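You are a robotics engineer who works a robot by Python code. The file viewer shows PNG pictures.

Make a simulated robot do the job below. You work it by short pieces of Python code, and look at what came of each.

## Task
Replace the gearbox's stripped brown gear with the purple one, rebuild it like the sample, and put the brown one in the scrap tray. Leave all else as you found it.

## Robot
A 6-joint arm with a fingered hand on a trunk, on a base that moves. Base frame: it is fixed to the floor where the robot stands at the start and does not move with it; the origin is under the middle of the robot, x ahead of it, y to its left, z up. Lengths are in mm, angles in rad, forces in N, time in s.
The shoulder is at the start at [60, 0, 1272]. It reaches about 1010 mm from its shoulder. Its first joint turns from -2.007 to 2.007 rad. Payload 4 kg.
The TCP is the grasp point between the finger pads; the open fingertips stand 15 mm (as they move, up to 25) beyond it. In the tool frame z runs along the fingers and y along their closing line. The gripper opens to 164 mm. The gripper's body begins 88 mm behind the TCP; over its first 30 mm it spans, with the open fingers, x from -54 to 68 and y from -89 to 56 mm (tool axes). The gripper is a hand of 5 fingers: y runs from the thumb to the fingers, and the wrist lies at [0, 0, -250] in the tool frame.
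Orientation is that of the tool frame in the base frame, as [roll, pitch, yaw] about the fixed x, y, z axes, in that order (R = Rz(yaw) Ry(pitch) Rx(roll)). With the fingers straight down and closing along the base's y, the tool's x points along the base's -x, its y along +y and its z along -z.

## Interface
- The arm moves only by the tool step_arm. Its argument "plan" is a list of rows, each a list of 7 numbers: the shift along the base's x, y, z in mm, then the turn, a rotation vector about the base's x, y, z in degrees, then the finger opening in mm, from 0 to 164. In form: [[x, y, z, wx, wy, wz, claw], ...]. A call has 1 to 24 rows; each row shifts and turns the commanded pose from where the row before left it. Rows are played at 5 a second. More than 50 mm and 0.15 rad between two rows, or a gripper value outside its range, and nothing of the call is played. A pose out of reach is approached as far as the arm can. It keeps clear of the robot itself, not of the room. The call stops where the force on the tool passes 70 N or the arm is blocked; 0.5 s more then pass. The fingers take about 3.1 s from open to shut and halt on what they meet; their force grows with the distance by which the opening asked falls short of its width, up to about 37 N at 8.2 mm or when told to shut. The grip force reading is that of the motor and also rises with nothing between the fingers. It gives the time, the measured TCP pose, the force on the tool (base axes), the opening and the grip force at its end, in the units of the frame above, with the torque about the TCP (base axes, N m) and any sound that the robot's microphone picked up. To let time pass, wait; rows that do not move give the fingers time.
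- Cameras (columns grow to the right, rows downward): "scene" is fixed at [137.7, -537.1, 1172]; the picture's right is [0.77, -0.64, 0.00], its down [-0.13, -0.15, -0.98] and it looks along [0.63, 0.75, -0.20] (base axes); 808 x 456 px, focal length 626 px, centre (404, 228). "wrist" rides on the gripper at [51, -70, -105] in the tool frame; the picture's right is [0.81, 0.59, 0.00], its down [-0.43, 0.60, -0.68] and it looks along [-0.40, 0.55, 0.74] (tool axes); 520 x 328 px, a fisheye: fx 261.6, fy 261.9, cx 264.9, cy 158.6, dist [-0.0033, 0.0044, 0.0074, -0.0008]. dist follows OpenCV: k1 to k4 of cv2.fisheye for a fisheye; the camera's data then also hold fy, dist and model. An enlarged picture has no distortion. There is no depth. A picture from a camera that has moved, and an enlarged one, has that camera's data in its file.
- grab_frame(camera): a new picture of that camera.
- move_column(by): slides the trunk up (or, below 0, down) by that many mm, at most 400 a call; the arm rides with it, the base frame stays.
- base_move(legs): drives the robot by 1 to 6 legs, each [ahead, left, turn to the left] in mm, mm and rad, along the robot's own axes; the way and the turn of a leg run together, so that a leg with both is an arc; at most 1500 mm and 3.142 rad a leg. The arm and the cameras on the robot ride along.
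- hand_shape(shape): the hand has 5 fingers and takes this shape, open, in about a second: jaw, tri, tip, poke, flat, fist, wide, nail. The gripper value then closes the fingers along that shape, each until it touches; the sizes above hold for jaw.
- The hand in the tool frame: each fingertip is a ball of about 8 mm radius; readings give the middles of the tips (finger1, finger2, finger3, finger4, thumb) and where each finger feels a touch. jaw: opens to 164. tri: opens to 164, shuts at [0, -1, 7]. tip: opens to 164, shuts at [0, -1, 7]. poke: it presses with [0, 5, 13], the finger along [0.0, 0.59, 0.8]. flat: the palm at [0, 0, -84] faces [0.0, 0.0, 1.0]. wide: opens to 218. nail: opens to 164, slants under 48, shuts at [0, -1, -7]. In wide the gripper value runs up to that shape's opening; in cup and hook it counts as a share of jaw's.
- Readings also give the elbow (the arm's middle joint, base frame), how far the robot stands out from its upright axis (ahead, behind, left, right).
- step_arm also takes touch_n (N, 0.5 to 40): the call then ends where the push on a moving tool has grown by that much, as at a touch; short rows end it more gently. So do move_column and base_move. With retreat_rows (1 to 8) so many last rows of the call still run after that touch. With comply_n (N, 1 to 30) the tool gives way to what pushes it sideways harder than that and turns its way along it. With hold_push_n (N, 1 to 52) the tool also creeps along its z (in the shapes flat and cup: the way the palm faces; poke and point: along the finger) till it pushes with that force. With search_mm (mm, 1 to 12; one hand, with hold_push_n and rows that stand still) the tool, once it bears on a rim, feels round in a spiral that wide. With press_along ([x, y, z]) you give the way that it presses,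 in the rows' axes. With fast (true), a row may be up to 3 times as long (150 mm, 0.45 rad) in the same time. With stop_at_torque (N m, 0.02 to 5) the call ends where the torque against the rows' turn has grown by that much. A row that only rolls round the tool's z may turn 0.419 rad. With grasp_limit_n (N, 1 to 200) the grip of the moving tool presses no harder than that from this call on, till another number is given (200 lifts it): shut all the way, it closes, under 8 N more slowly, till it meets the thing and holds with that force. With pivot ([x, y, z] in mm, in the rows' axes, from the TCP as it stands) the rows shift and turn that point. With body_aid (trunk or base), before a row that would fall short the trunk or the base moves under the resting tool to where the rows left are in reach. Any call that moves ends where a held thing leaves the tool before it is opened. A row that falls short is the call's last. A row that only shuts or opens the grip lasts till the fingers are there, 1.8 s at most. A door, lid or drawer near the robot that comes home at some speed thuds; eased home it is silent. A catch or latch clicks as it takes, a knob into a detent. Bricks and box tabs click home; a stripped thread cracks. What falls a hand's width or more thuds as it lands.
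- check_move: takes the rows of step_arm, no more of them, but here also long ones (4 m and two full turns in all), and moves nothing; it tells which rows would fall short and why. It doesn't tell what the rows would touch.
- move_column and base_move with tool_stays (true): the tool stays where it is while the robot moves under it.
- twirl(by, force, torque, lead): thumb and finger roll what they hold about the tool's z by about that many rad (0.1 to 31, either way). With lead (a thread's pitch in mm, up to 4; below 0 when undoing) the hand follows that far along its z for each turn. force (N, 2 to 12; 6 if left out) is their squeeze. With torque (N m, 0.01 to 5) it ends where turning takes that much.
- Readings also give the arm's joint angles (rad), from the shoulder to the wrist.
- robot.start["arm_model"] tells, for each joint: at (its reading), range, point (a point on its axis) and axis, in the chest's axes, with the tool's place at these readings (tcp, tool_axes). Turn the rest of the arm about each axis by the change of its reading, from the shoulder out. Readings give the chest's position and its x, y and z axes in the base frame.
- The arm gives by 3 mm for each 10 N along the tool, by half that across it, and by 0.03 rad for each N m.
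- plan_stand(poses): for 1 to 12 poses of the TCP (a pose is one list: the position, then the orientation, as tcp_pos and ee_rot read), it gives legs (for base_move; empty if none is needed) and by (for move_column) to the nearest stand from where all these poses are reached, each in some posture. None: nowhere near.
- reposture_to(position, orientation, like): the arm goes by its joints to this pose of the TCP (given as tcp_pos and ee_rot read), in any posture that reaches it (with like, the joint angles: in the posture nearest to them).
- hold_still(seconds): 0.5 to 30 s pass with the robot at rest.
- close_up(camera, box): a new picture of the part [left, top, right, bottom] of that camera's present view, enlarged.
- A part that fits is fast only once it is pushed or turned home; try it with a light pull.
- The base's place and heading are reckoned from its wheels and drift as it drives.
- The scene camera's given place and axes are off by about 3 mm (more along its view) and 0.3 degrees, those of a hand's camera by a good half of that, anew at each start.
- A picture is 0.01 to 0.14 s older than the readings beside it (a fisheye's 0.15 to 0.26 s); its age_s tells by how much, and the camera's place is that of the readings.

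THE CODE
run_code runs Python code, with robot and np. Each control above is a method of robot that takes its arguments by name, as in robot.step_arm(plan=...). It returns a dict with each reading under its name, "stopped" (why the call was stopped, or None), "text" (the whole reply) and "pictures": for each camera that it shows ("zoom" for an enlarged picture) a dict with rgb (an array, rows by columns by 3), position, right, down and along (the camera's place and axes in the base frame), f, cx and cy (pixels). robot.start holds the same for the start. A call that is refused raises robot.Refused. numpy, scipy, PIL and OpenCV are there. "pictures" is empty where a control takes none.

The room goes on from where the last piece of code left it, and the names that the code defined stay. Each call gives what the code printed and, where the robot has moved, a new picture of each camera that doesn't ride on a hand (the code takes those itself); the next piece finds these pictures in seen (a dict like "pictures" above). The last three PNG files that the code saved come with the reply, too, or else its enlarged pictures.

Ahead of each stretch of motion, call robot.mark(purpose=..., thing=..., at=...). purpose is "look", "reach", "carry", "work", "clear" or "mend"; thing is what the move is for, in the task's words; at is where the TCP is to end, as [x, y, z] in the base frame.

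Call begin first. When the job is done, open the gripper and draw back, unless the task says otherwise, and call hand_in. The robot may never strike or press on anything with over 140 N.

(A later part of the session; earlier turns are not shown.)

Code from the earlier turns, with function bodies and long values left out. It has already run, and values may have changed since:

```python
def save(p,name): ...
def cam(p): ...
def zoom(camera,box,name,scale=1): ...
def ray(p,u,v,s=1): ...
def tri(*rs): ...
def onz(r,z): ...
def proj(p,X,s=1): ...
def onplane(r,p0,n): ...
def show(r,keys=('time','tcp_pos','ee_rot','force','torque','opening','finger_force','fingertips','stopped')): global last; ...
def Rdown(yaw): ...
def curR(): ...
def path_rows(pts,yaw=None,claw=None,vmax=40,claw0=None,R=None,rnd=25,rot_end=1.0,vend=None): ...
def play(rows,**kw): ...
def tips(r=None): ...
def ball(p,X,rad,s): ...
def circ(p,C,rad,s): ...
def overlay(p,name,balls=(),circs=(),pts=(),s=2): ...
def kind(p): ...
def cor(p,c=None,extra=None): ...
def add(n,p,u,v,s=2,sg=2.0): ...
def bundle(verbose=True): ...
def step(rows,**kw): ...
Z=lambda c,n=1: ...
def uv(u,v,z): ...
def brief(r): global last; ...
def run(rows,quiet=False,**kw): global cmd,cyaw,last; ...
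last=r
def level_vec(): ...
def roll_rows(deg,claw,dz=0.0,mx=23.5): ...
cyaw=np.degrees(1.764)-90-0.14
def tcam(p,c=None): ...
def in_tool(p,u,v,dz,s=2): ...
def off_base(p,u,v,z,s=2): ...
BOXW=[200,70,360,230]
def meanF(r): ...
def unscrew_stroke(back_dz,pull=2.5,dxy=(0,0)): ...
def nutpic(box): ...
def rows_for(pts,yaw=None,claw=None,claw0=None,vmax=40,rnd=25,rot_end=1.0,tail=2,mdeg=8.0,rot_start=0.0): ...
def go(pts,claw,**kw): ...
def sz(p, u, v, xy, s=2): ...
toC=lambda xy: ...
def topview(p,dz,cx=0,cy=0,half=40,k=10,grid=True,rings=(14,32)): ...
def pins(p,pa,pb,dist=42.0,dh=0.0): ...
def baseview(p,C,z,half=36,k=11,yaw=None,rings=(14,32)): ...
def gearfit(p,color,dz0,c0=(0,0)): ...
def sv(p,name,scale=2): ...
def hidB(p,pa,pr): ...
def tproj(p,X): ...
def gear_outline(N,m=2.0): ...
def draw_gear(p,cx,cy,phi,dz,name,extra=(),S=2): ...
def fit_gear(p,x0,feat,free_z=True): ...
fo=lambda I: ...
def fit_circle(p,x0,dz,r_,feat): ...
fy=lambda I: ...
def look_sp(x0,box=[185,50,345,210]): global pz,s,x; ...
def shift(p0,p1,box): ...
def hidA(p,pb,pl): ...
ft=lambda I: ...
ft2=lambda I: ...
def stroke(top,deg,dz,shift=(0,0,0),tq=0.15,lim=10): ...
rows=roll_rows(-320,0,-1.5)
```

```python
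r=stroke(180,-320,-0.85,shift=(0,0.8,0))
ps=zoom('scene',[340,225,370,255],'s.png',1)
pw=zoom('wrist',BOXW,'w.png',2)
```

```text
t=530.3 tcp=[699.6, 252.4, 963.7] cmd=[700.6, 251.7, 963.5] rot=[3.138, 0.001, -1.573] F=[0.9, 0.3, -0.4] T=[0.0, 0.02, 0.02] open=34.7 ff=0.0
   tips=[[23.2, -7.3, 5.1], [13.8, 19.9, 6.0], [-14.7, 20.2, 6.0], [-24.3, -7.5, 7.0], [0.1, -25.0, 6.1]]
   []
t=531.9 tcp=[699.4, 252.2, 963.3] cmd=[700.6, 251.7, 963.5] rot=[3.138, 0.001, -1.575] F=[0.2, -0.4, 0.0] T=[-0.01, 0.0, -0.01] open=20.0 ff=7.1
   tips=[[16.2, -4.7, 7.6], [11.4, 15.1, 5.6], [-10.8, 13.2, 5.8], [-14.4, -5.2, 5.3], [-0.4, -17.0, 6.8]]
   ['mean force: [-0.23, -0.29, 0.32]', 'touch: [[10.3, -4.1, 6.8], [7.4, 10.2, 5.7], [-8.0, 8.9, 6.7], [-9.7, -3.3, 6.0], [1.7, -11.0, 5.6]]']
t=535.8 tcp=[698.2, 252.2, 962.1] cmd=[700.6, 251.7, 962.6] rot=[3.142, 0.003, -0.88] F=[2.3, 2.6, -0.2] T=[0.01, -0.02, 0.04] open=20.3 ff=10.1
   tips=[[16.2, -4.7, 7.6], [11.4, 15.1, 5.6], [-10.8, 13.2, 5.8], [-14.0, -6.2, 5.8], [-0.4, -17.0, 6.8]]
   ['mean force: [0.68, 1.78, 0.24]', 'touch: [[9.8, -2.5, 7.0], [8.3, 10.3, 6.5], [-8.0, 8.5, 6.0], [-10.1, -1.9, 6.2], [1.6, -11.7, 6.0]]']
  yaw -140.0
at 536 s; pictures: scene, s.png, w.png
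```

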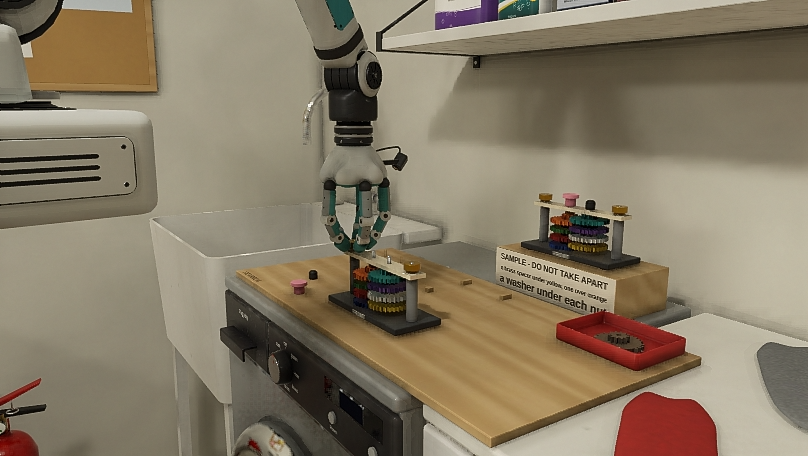

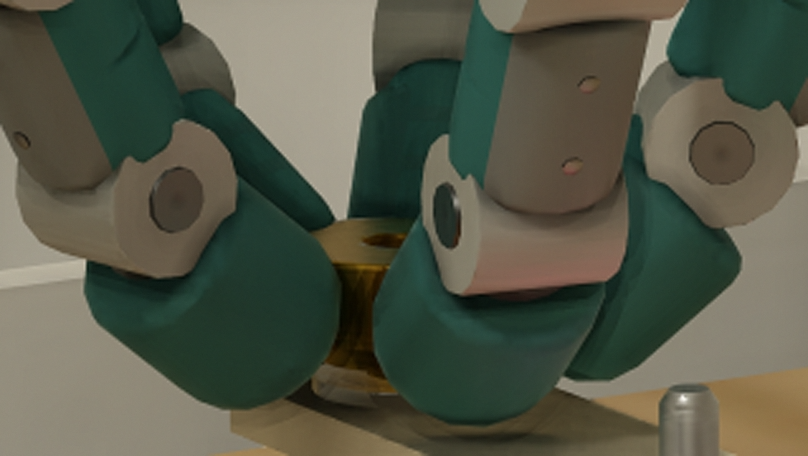

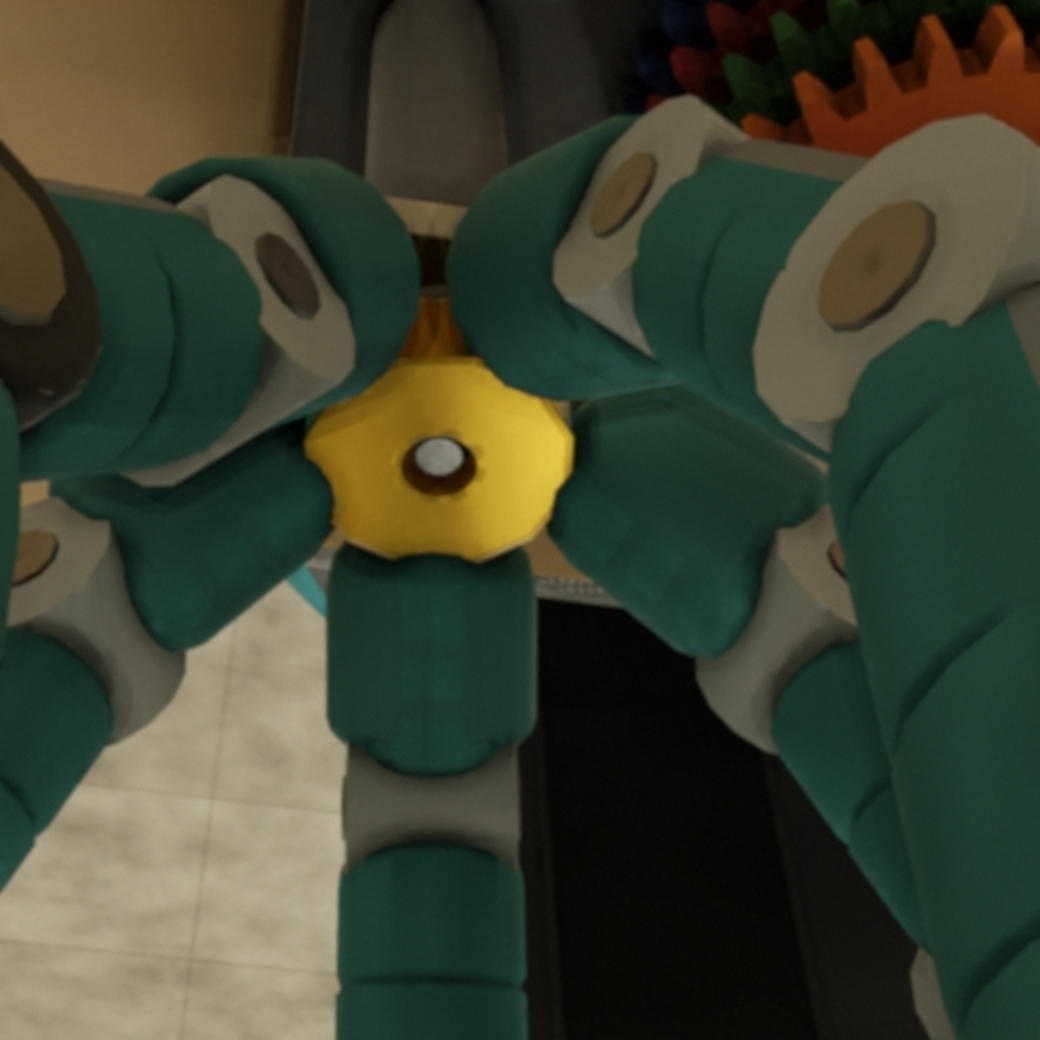

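```python
r=stroke(180,-320,-0.7,shift=(0.2,0.4,0.2))
if not r['stopped']:
    r=stroke(180,-320,-0.7,shift=(0,0,0.2))
ps=zoom('scene',[340,225,370,255],'s.png',1)
pw=zoom('wrist',BOXW,'w.png',2)
```

```text
t=540.3 tcp=[699.1, 251.2, 962.0] cmd=[700.8, 252.1, 962.8] rot=[-3.14, 0.003, -1.57] F=[-0.5, -0.4, 0.2] T=[0.0, 0.0, 0.0] open=33.5 ff=0.0
   tips=[[23.5, -8.1, 7.2], [14.4, 20.4, 5.9], [-15.1, 20.3, 6.4], [-23.3, -7.1, 6.3], [0.1, -23.6, 6.0]]
   []
t=541.6 tcp=[698.8, 251.0, 961.5] cmd=[700.8, 252.1, 962.8] rot=[3.141, 0.003, -1.573] F=[-0.7, 0.8, 0.2] T=[0.0, 0.01, 0.02] open=20.0 ff=10.5
   tips=[[15.5, -4.6, 5.8], [10.9, 13.3, 6.4], [-9.7, 13.9, 6.0], [-15.6, -6.3, 6.2], [0.3, -15.6, 6.2]]
   ['mean force: [-0.15, -0.11, 0.25]', 'touch: [[10.1, -4.2, 5.4], [6.7, 11.0, 5.6], [-6.8, 10.0, 6.0], [-11.1, -2.5, 6.4], [0.6, -10.6, 5.2]]']
t=545.3 tcp=[699.0, 251.5, 961.9] cmd=[700.8, 252.1, 962.2] rot=[-3.14, 0.004, -0.882] F=[2.3, -1.5, 0.2] T=[0.0, -0.01, 0.03] open=20.3 ff=9.6
   tips=[[15.9, -5.2, 6.7], [10.9, 13.3, 6.4], [-9.7, 13.9, 6.0], [-15.4, -6.1, 6.0], [0.3, -15.6, 6.2]]
   ['mean force: [1.13, -2.0, -0.22]', 'touch: [[9.6, -4.2, 6.2], [6.9, 11.2, 6.6], [-6.8, 9.1, 5.7], [-11.2, -3.1, 5.2], [0.5, -10.3, 5.9]]']
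  yaw -140.0
t=549.7 tcp=[698.1, 251.1, 962.0] cmd=[700.8, 252.1, 962.4] rot=[3.141, 0.001, -1.576] F=[0.6, -0.1, 0.5] T=[0.0, 0.0, -0.02] open=33.1 ff=0.0
   tips=[[23.4, -6.6, 6.5], [14.3, 20.9, 7.1], [-14.6, 20.3, 6.3], [-22.7, -7.8, 7.0], [-0.1, -24.7, 6.0]]
   []
t=551.6 tcp=[698.0, 251.1, 961.7] cmd=[700.8, 252.1, 962.4] rot=[3.14, 0.002, -1.58] F=[-0.8, -0.7, 0.4] T=[-0.01, 0.02, 0.02] open=18.8 ff=9.8
   tips=[[17.3, -5.3, 5.3], [10.8, 14.0, 7.2], [-10.5, 13.3, 5.5], [-16.2, -5.8, 6.0], [-0.5, -15.5, 5.8]]
   ['mean force: [-0.74, -0.57, 0.08]', 'touch: [[11.5, -4.1, 7.2], [6.3, 11.3, 7.2], [-5.9, 9.4, 5.8], [-11.2, -2.9, 5.5], [0.5, -11.2, 6.5]]']
t=555.1 tcp=[700.1, 253.0, 962.8] cmd=[700.8, 252.1, 961.6] rot=[3.139, 0.008, -0.877] F=[0.5, 1.2, -0.9] T=[0.0, 0.01, 0.05] open=18.6 ff=10.2
   tips=[[16.4, -5.4, 5.0], [9.6, 15.6, 6.3], [-10.2, 14.8, 5.7], [-16.5, -4.7, 4.8], [-0.5, -15.5, 5.8]]
   ['mean force: [1.28, 0.23, -1.35]', 'touch: [[11.2, -4.1, 6.2], [6.1, 10.5, 7.4], [-6.7, 9.6, 6.2], [-11.6, -2.1, 6.6], [1.0, -10.6, 5.5]]']
  yaw -140.0
at 555 s; pictures: scene, s.png, w.png
```

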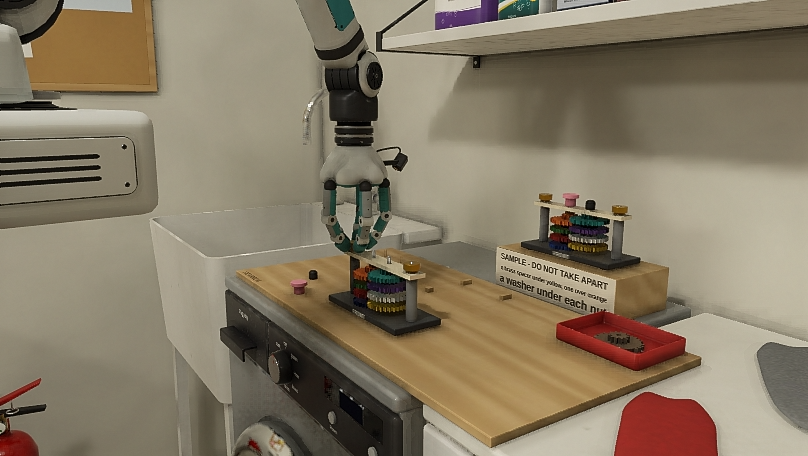

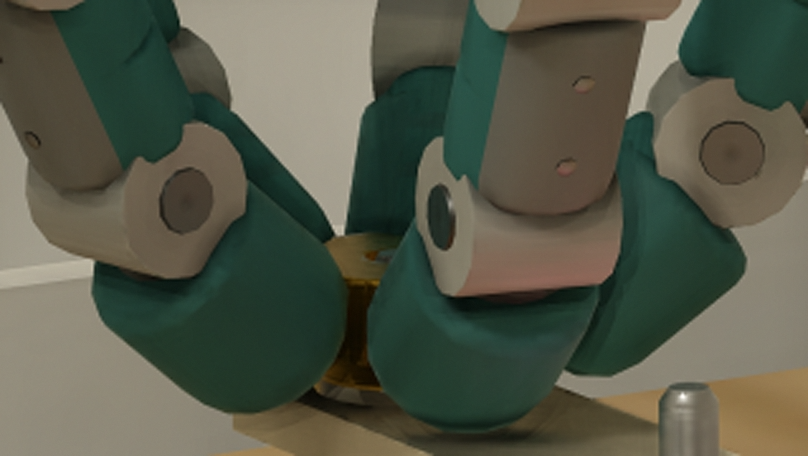

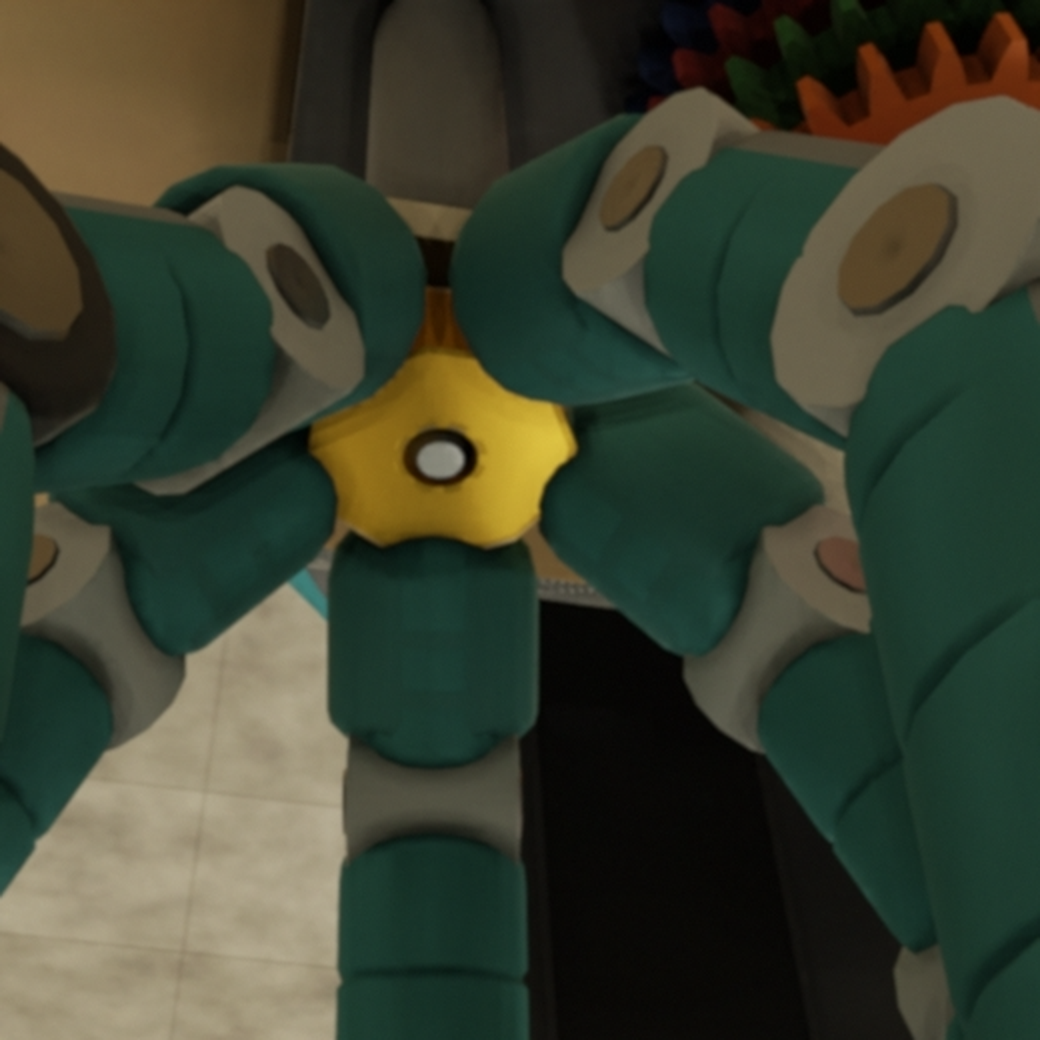

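```python
run([[0,0,-0.4,0,0,0,33]]+roll_rows(180-cyaw,33),quiet=True)
run(Z(0,2),grasp_limit_n=15)
r=run([[0,0,-0.03,0,0,-13,0]]*23+Z(0,1),stop_at_torque=0.15); print(cyaw)
ps=zoom('scene',[340,225,370,255],'s.png',1)
pw=zoom('wrist',BOXW,'w.png',2)
```

```text
t=560.3 tcp=[698.2, 253.4, 962.6] cmd=[700.8, 252.1, 961.2] rot=[-3.141, 0.009, -1.579] F=[0.3, -0.5, -0.2] T=[-0.01, 0.03, 0.02] open=33.4 ff=0.0
   tips=[[22.8, -8.1, 7.1], [14.8, 20.1, 7.3], [-14.2, 20.2, 6.3], [-23.0, -7.3, 5.7], [-0.1, -23.5, 6.0]]
   []
t=561.9 tcp=[698.3, 253.0, 962.4] cmd=[700.8, 252.1, 961.2] rot=[3.142, 0.006, -1.577] F=[-0.7, -1.4, 0.9] T=[0.01, 0.0, 0.05] open=19.2 ff=10.7
   tips=[[17.1, -4.8, 6.9], [9.7, 14.6, 5.9], [-9.6, 12.6, 5.4], [-15.8, -3.5, 6.3], [-0.1, -17.3, 6.1]]
   ['mean force: [-0.23, -0.46, 0.35]', 'touch: [[11.2, -4.0, 6.5], [6.5, 10.2, 6.9], [-6.3, 9.2, 6.4], [-10.9, -3.9, 6.3], [0.0, -11.2, 6.3]]']
t=565.3 tcp=[699.5, 251.5, 961.0] cmd=[700.8, 252.1, 961.0] rot=[-3.137, 0.005, 1.754] F=[0.2, -1.9, 0.0] T=[0.04, 0.0, 0.22] open=19.2 ff=14.9
   tips=[[15.2, -7.3, 6.5], [10.2, 12.3, 5.2], [-7.6, 13.2, 6.1], [-15.1, -5.5, 5.4], [-0.1, -17.3, 6.1]]
   ['touch: [[10.8, -5.4, 7.2], [8.1, 8.9, 5.9], [-6.3, 8.1, 5.9], [-10.1, -3.9, 6.2], [1.1, -12.2, 6.1]]', 'stopped in row 14: the torque grew by the amount asked; the commanded pose is now the measured one']
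10.356797265946398
at 565 s; pictures: scene, s.png, w.png
```

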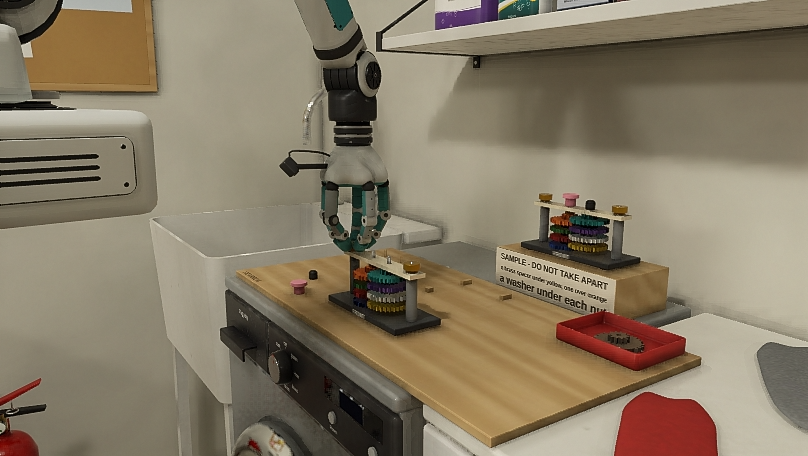

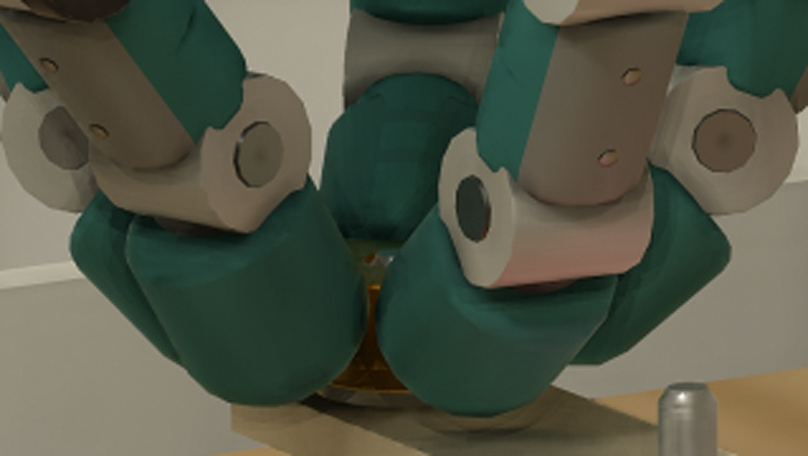

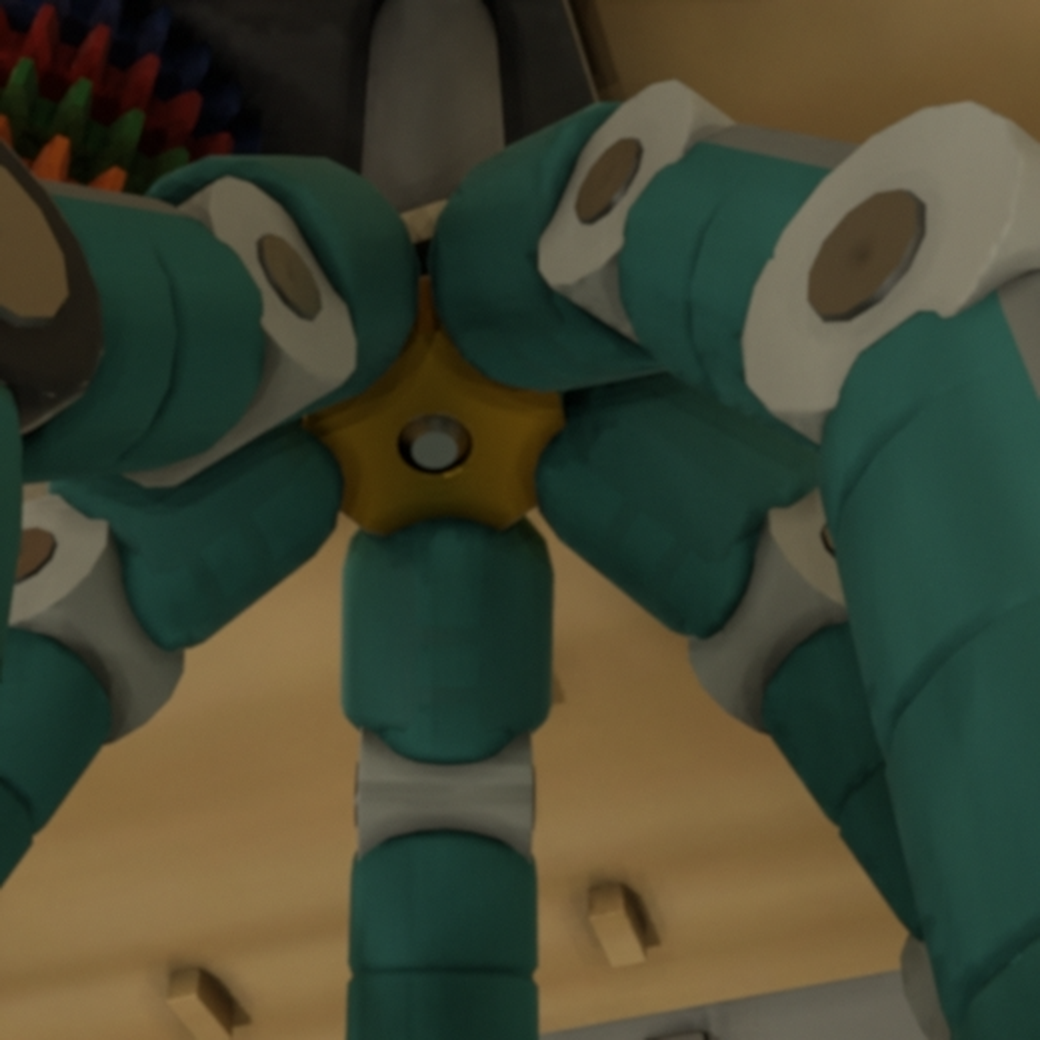

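```python
cmd=np.array([699.5,251.5,961.0])
robot.mark(purpose='clear',thing='left nut',at=[699.5,251.5,985.0])
run(Z(36,2),quiet=True)
robot.mark(purpose='reach',thing='black cap',at=[710.0,398.5,880.0])
r=go([[699.5,251.5,982],[703,290,992],[709,385,960],[710,398.5,925],[710,398.5,902]],38,yaw=0,tail=3)
pw=zoom('wrist',BOXW,'w.png',2)
ps=zoom('scene',[322,235,447,295],'s.png',2)
pc=zoom('scene',[285,255,335,298],'c.png',1)
```

```text
t=566.6 tcp=[699.5, 251.8, 961.1] cmd=[699.5, 251.5, 961.0] rot=[-3.141, 0.005, 1.747] F=[-0.3, 0.0, 0.0] T=[-0.05, 0.0, -0.01] open=38.4 ff=0.1
   tips=[[25.0, -7.7, 6.2], [15.0, 20.6, 6.1], [-15.0, 21.2, 6.4], [-25.2, -8.5, 7.8], [0.1, -25.5, 6.4]]
   ['mean force: [-0.04, -0.66, 0.22]']
t=568.9 tcp=[709.9, 397.9, 902.0] cmd=[710.0, 398.5, 902.0] rot=[-3.139, 0.005, 1.566] F=[0.4, 1.1, 0.1] T=[-0.01, -0.02, -0.01] open=39.3 ff=0.0
   tips=[[26.4, -8.0, 6.0], [15.0, 20.6, 6.1], [-16.2, 22.5, 5.9], [-25.2, -8.5, 7.8], [0.1, -25.5, 6.4]]
   ['mean force: [0.02, -0.49, -0.31]']
at 569 s; pictures: scene, w.png, s.png, c.png
```

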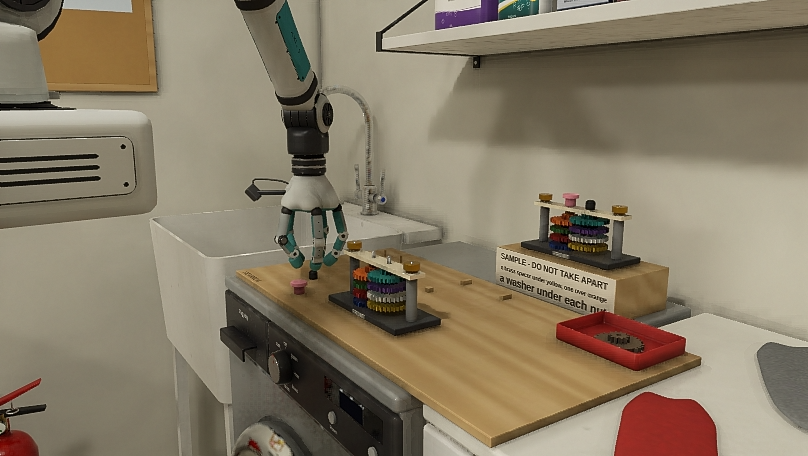

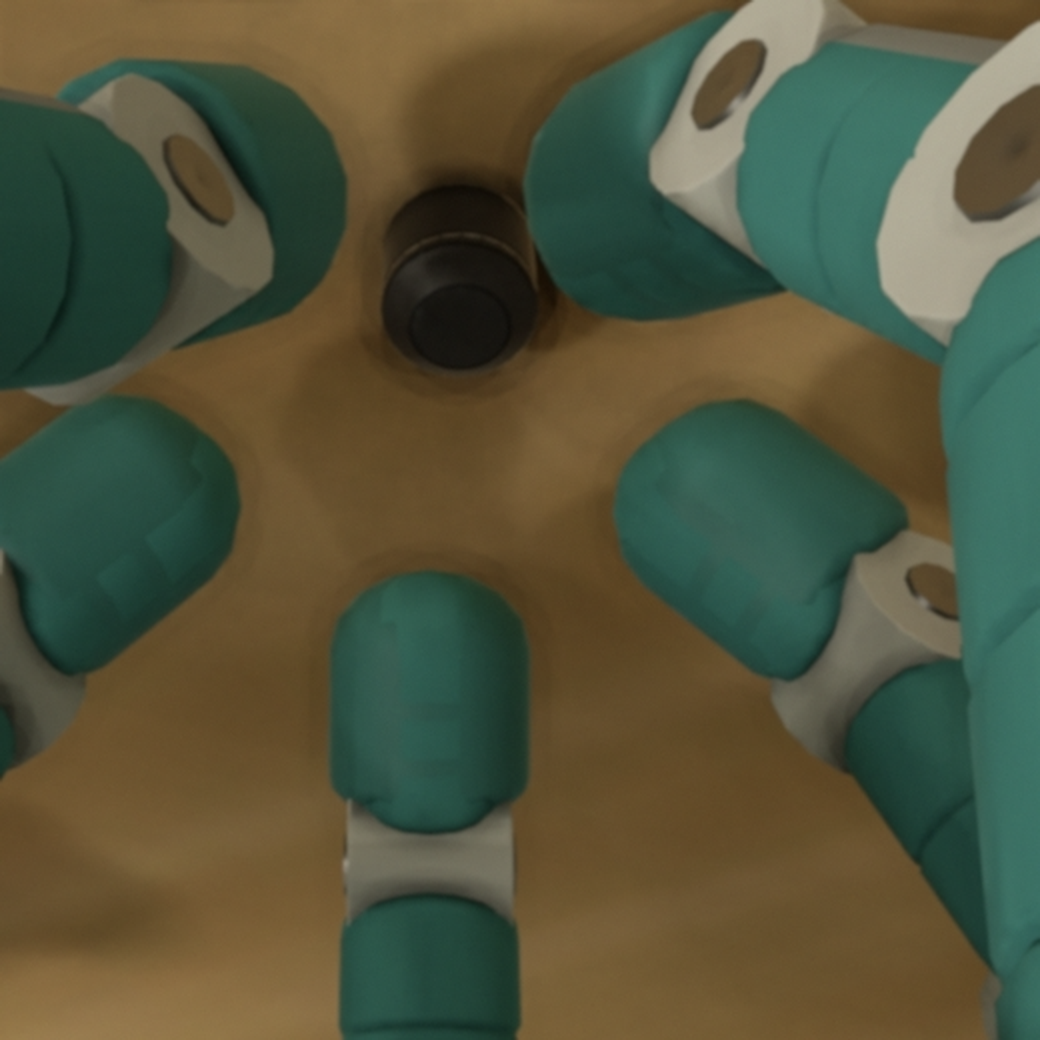

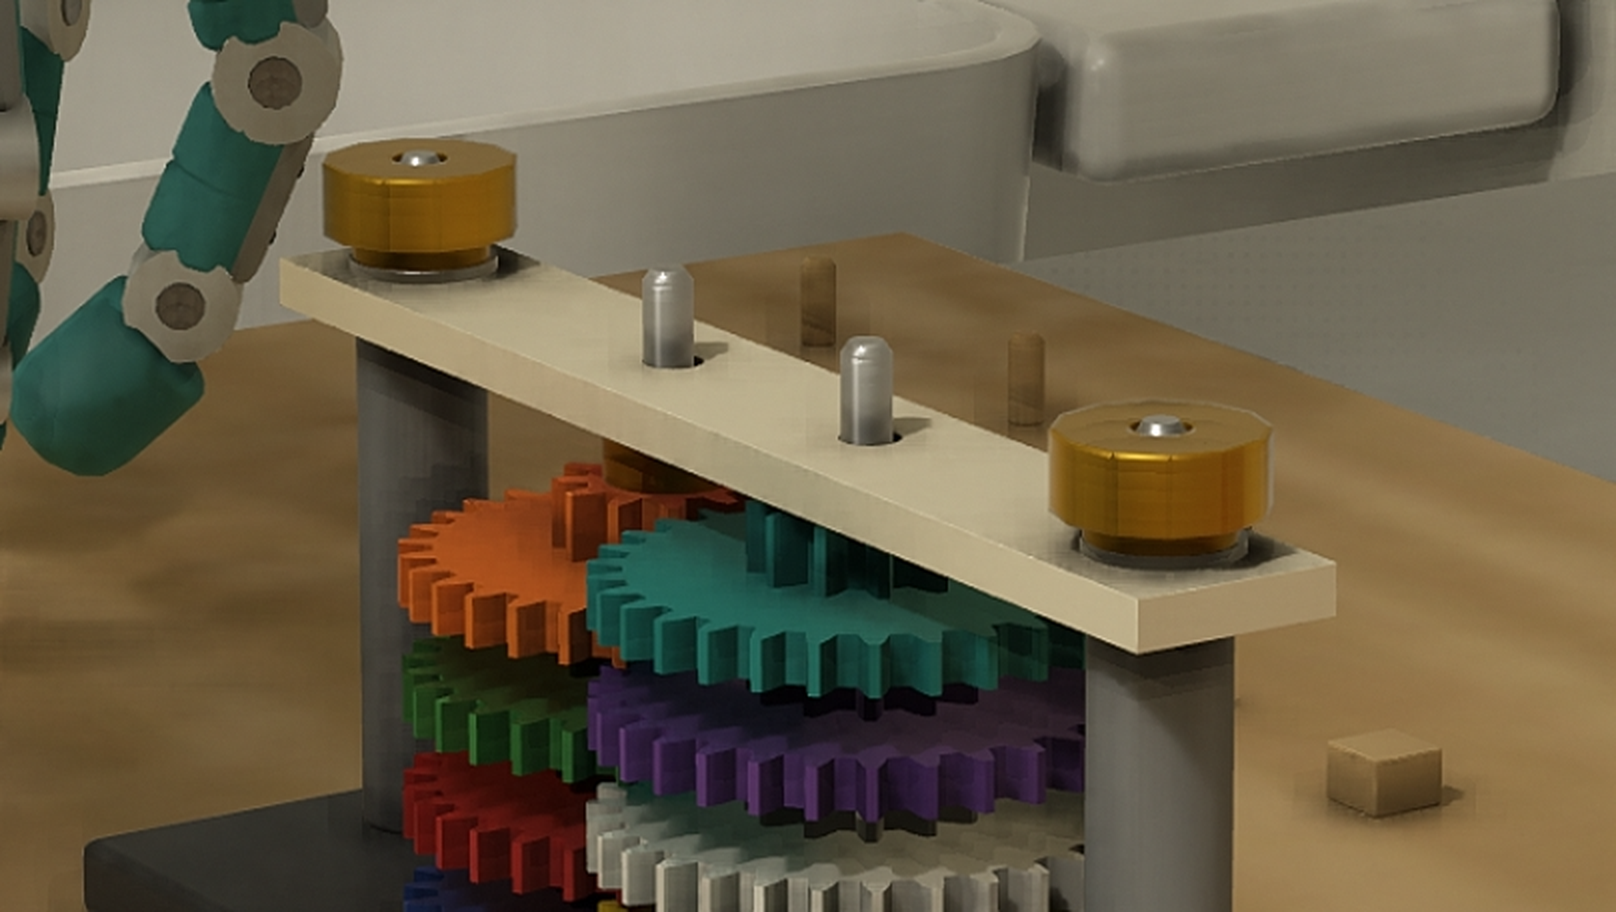

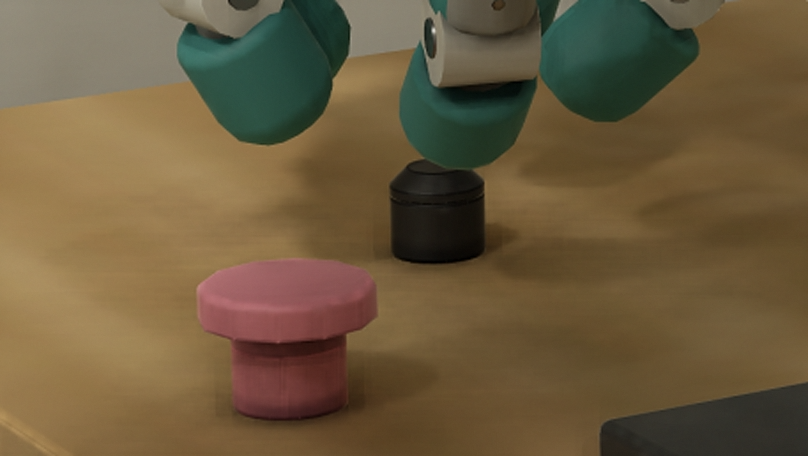

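```python
print(in_tool(pw,461,326,26.0),in_tool(pw,460,302,29.0))
T=np.array(last['tcp_pos'])
print('scene', sz(pc,437,167,T[:2],1), sz(pc,438,250,T[:2],1))
off=(Rdown(cyaw)@in_tool(pw,461,326,26.0))[:2]; print(off)
print('B',sz(ps,866,340,[689.6,152.0]),'A',sz(ps,667,268,[693.5,194.2]),'L',sz(ps,419,153,[699.2,251.9]),'R',sz(ps,1161,418,[685,96]))
ps_ref=ps
```

```text
[ 1.62997074  2.52131697 26.        ] [ 2.10017394  1.78653411 29.        ]
scene (np.float64(877.3), 1.6) (np.float64(862.8), 1.4)
[2.52131697 1.62997074]
B (np.float64(954.5), -0.5) A (np.float64(954.4), -0.3) L (np.float64(957.3), -0.0) R (np.float64(957.3), -0.5)
at 569 s; pictures: none, as the robot has not moved
```

```python
tgt=np.array([713.0,400.1,879.0]); d=tgt-cmd
r=run([[d[0]*0.6,d[1]*0.6,-4,0,0,0,36],[d[0]*0.4,d[1]*0.4,-8,0,0,0,34],[0,0,-7,0,0,0,32],[0,0,d[2]+19,0,0,0,30]]+Z(30,2))
pw=zoom('wrist',BOXW,'w.png',2)
pc=zoom('scene',[290,258,335,288],'c.png',1)
```

```text
t=570.5 tcp=[711.7, 399.9, 880.2] cmd=[713.0, 400.1, 879.0] rot=[-3.139, 0.005, 1.566] F=[0.3, 1.1, 0.5] T=[0.01, -0.02, 0.01] open=30.7 ff=0.1
   tips=[[15.2, -5.6, 3.7], [10.3, 12.5, 2.6], [-9.1, 13.0, 4.1], [-15.7, -5.2, 3.9], [0.9, -19.5, 4.1]]
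   ['mean force: [-0.25, 0.03, -0.19]']
at 571 s; pictures: scene, w.png, c.png
```

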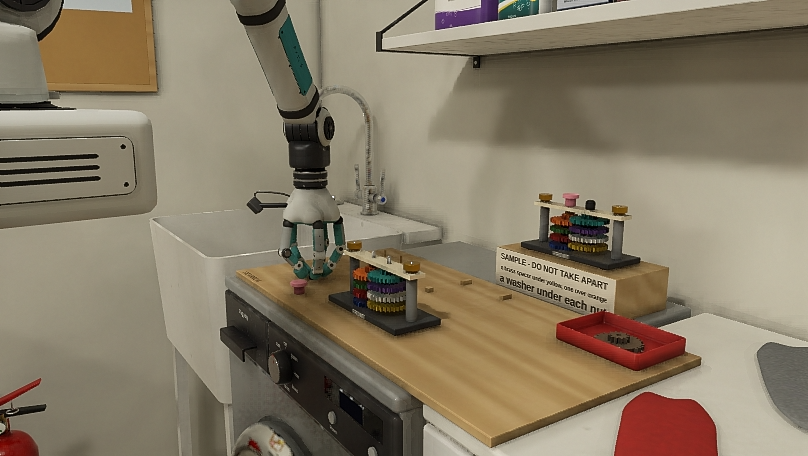

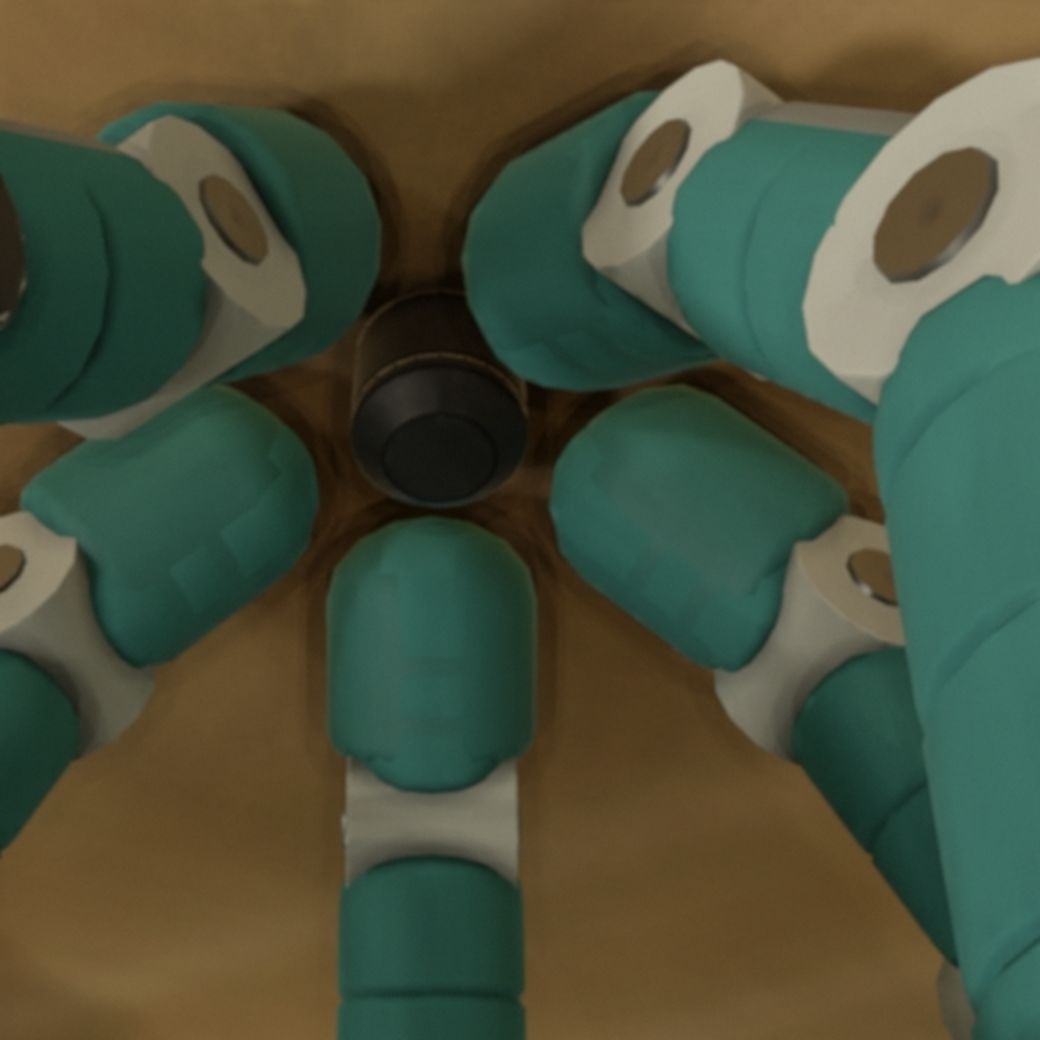

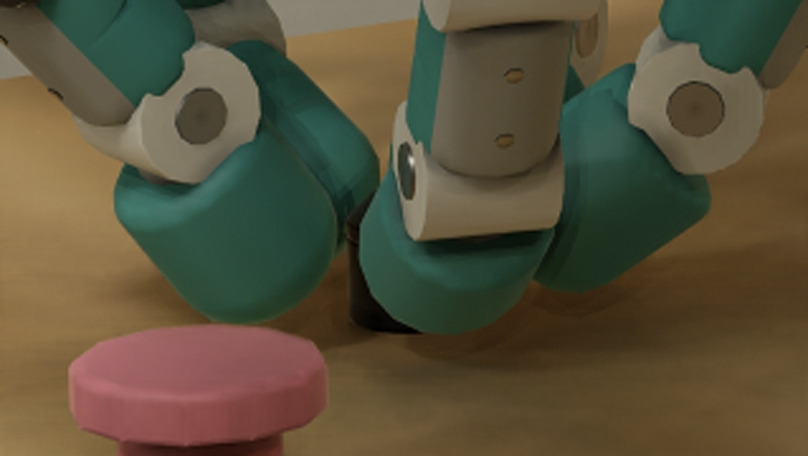

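```python
print(in_tool(pw,440,456,4.0))
r=robot.hold_still(seconds=0.5); print(r['text'])
pw=zoom('wrist',BOXW,'w.png',2)
```

```text
[0.22876856 0.42193983 4.        ]
time: 571.1
tcp_pos: [711.7, 399.9, 880.3]
ee_rot: [-3.139, 0.005, 1.566]
force: [-0.4, 0.0, -0.2]
mean force: [0.06, 0.12, -0.21]
torque: [0.0, 0.0, 0.02]
opening: 31.3
finger_force: 0.0
shape: jaw
fingertips: [[21.8, -6.9, 6.4], [14.1, 19.2, 7.2], [-12.5, 18.7, 6.5], [-22.1, -7.6, 5.6], [-0.3, -23.3, 5.8]]
joint angles: [-0.585, 1.04, 0.0, 1.407, -0.005, 0.698, 0.592]
elbow: [470.5, 238.7, 1417.3]
trunk travel left (down, up): [-800.0, 190.0]
robot x, y, heading: [136.7, 60.8, 0.004]
stands out: [635.0, 350.0, 414.0, 315.0]
chest position: [141.2, 64.7, 1272.0]
chest axes: [[1.0, -0.0006, -0.0018], [0.0006, 1.0, -0.0023], [0.0018, 0.0023, 1.0]]
at 571 s; pictures: scene, w.png
```

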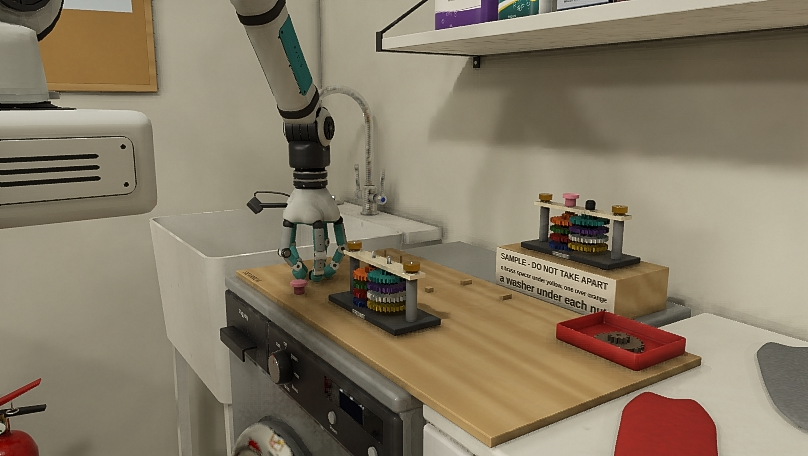

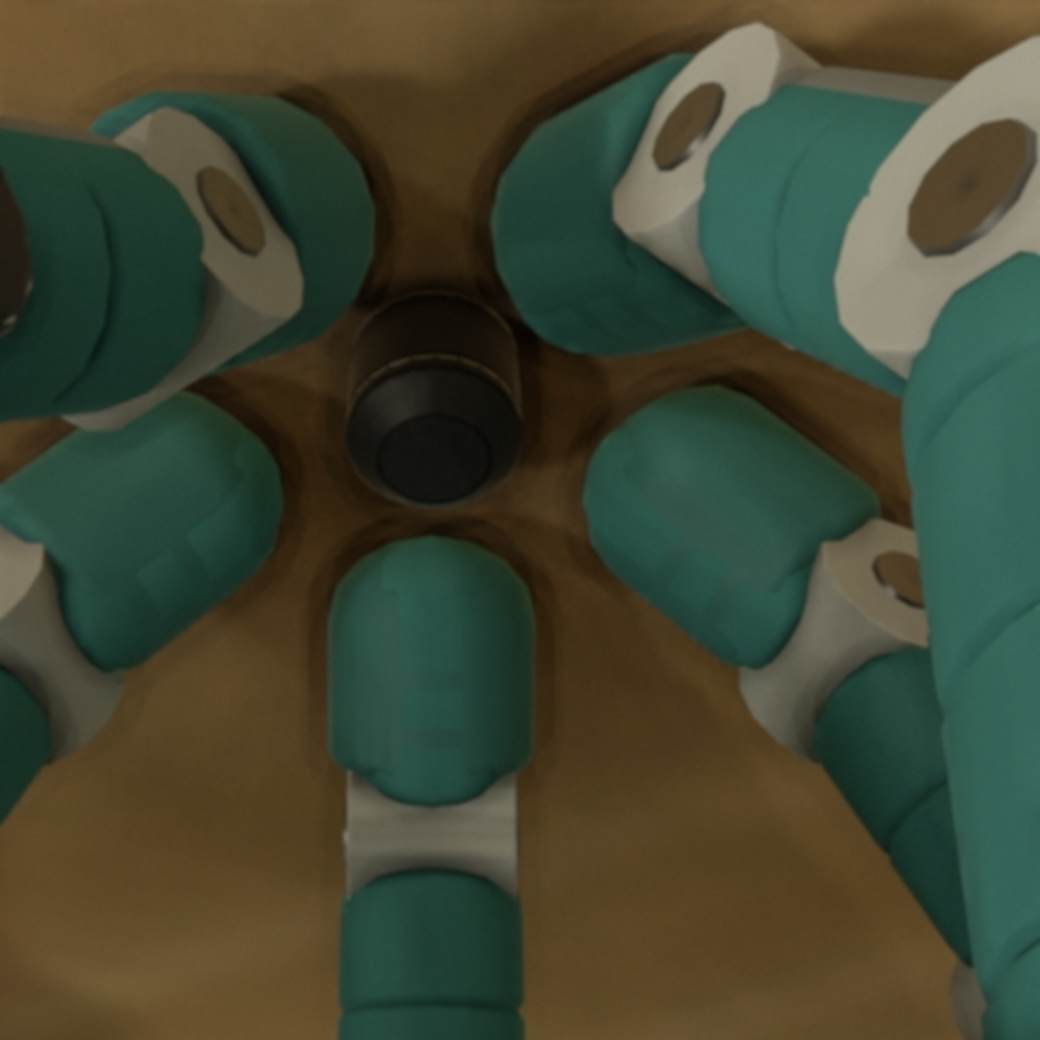

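```python
r=run([[0,0,-1.2,0,0,0,26]]+Z(0,3),grasp_limit_n=10)
pw=zoom('wrist',BOXW,'w.png',2)
pc=zoom('scene',[290,258,335,288],'c.png',1)
```

```text
t=573.1 tcp=[711.6, 399.8, 879.2] cmd=[713.0, 400.1, 877.8] rot=[-3.139, 0.005, 1.566] F=[0.4, 0.3, -0.1] T=[0.01, -0.03, 0.0] open=13.2 ff=10.0
   tips=[[12.3, -3.5, 5.8], [7.1, 10.7, 6.2], [-8.4, 9.9, 5.4], [-13.8, -5.1, 5.5], [0.1, -13.1, 6.0]]
   ['mean force: [0.24, 0.05, 0.25]', 'touch: [[7.4, -2.4, 4.9], [3.8, 6.2, 5.0], [-5.1, 6.1, 4.4], [-7.9, -3.3, 4.6], [1.3, -9.2, 6.5]]']
at 573 s; pictures: scene, w.png, c.png
```

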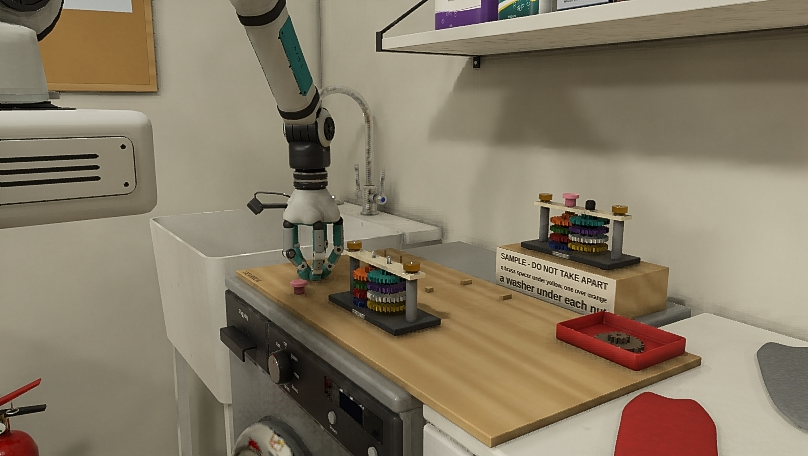

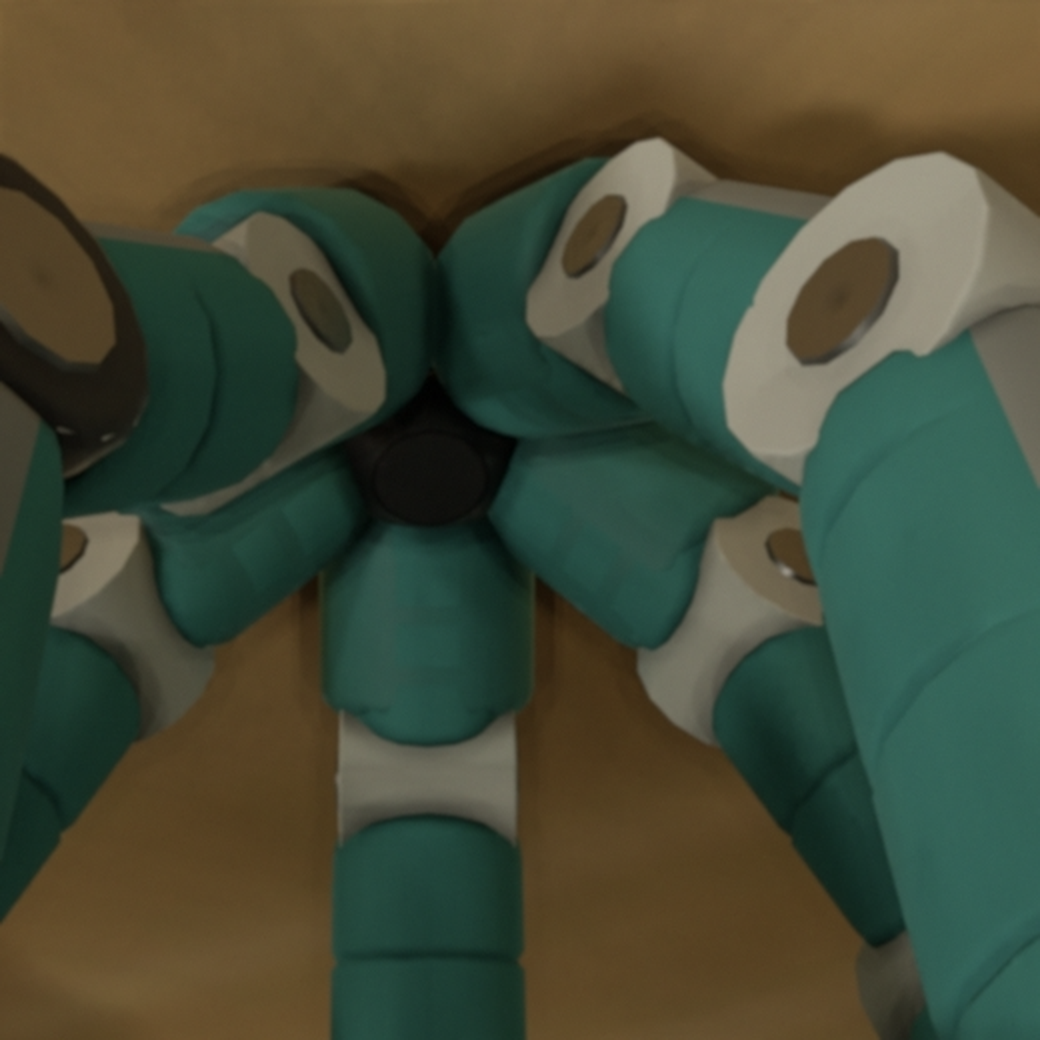

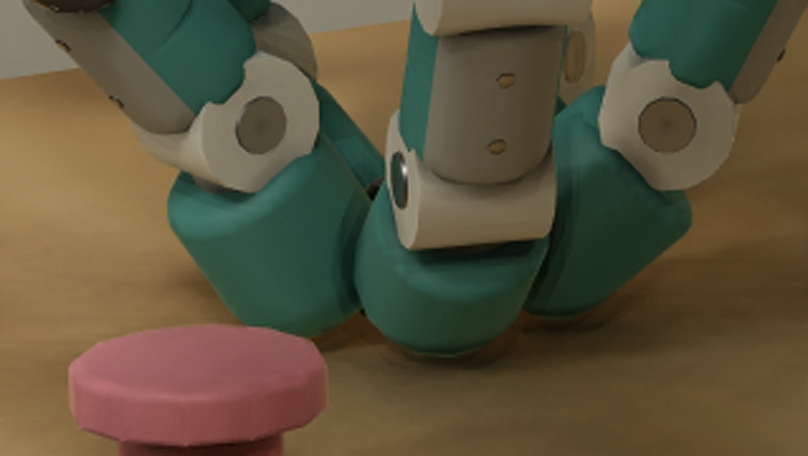

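```python
print(in_tool(pw,430,478,3.0))
robot.mark(purpose='carry',thing='black cap',at=[689.6,152.0,961.0])
c=cmd.copy()
r=go([[c[0],c[1],900],[c[0]-1,c[1]-12,975],[703,300,1000],[691,170,1000],[690,151.8,996],[690,151.8,990]],0,tail=3)
pw=zoom('wrist',BOXW,'w.png',2)
ps=zoom('scene',[365,232,415,268],'s.png',2)
```

```text
[-1.47976475  1.27314674  3.        ]
t=576.2 tcp=[689.1, 149.9, 990.8] cmd=[690.0, 151.8, 990.0] rot=[-3.141, 0.006, 1.565] F=[-0.6, 0.4, 0.3] T=[-0.02, 0.02, 0.02] open=13.5 ff=10.1
   tips=[[12.3, -3.5, 5.8], [8.2, 9.9, 5.7], [-8.2, 11.2, 5.8], [-13.6, -4.0, 4.6], [0.1, -13.1, 6.0]]
   ['mean force: [0.15, 0.13, -0.11]', 'touch: [[6.2, -2.0, 5.3], [3.7, 6.9, 6.3], [-5.4, 6.5, 4.5], [-7.9, -1.3, 5.4], [1.5, -7.1, 5.3]]']
at 576 s; pictures: scene, w.png, s.png
```

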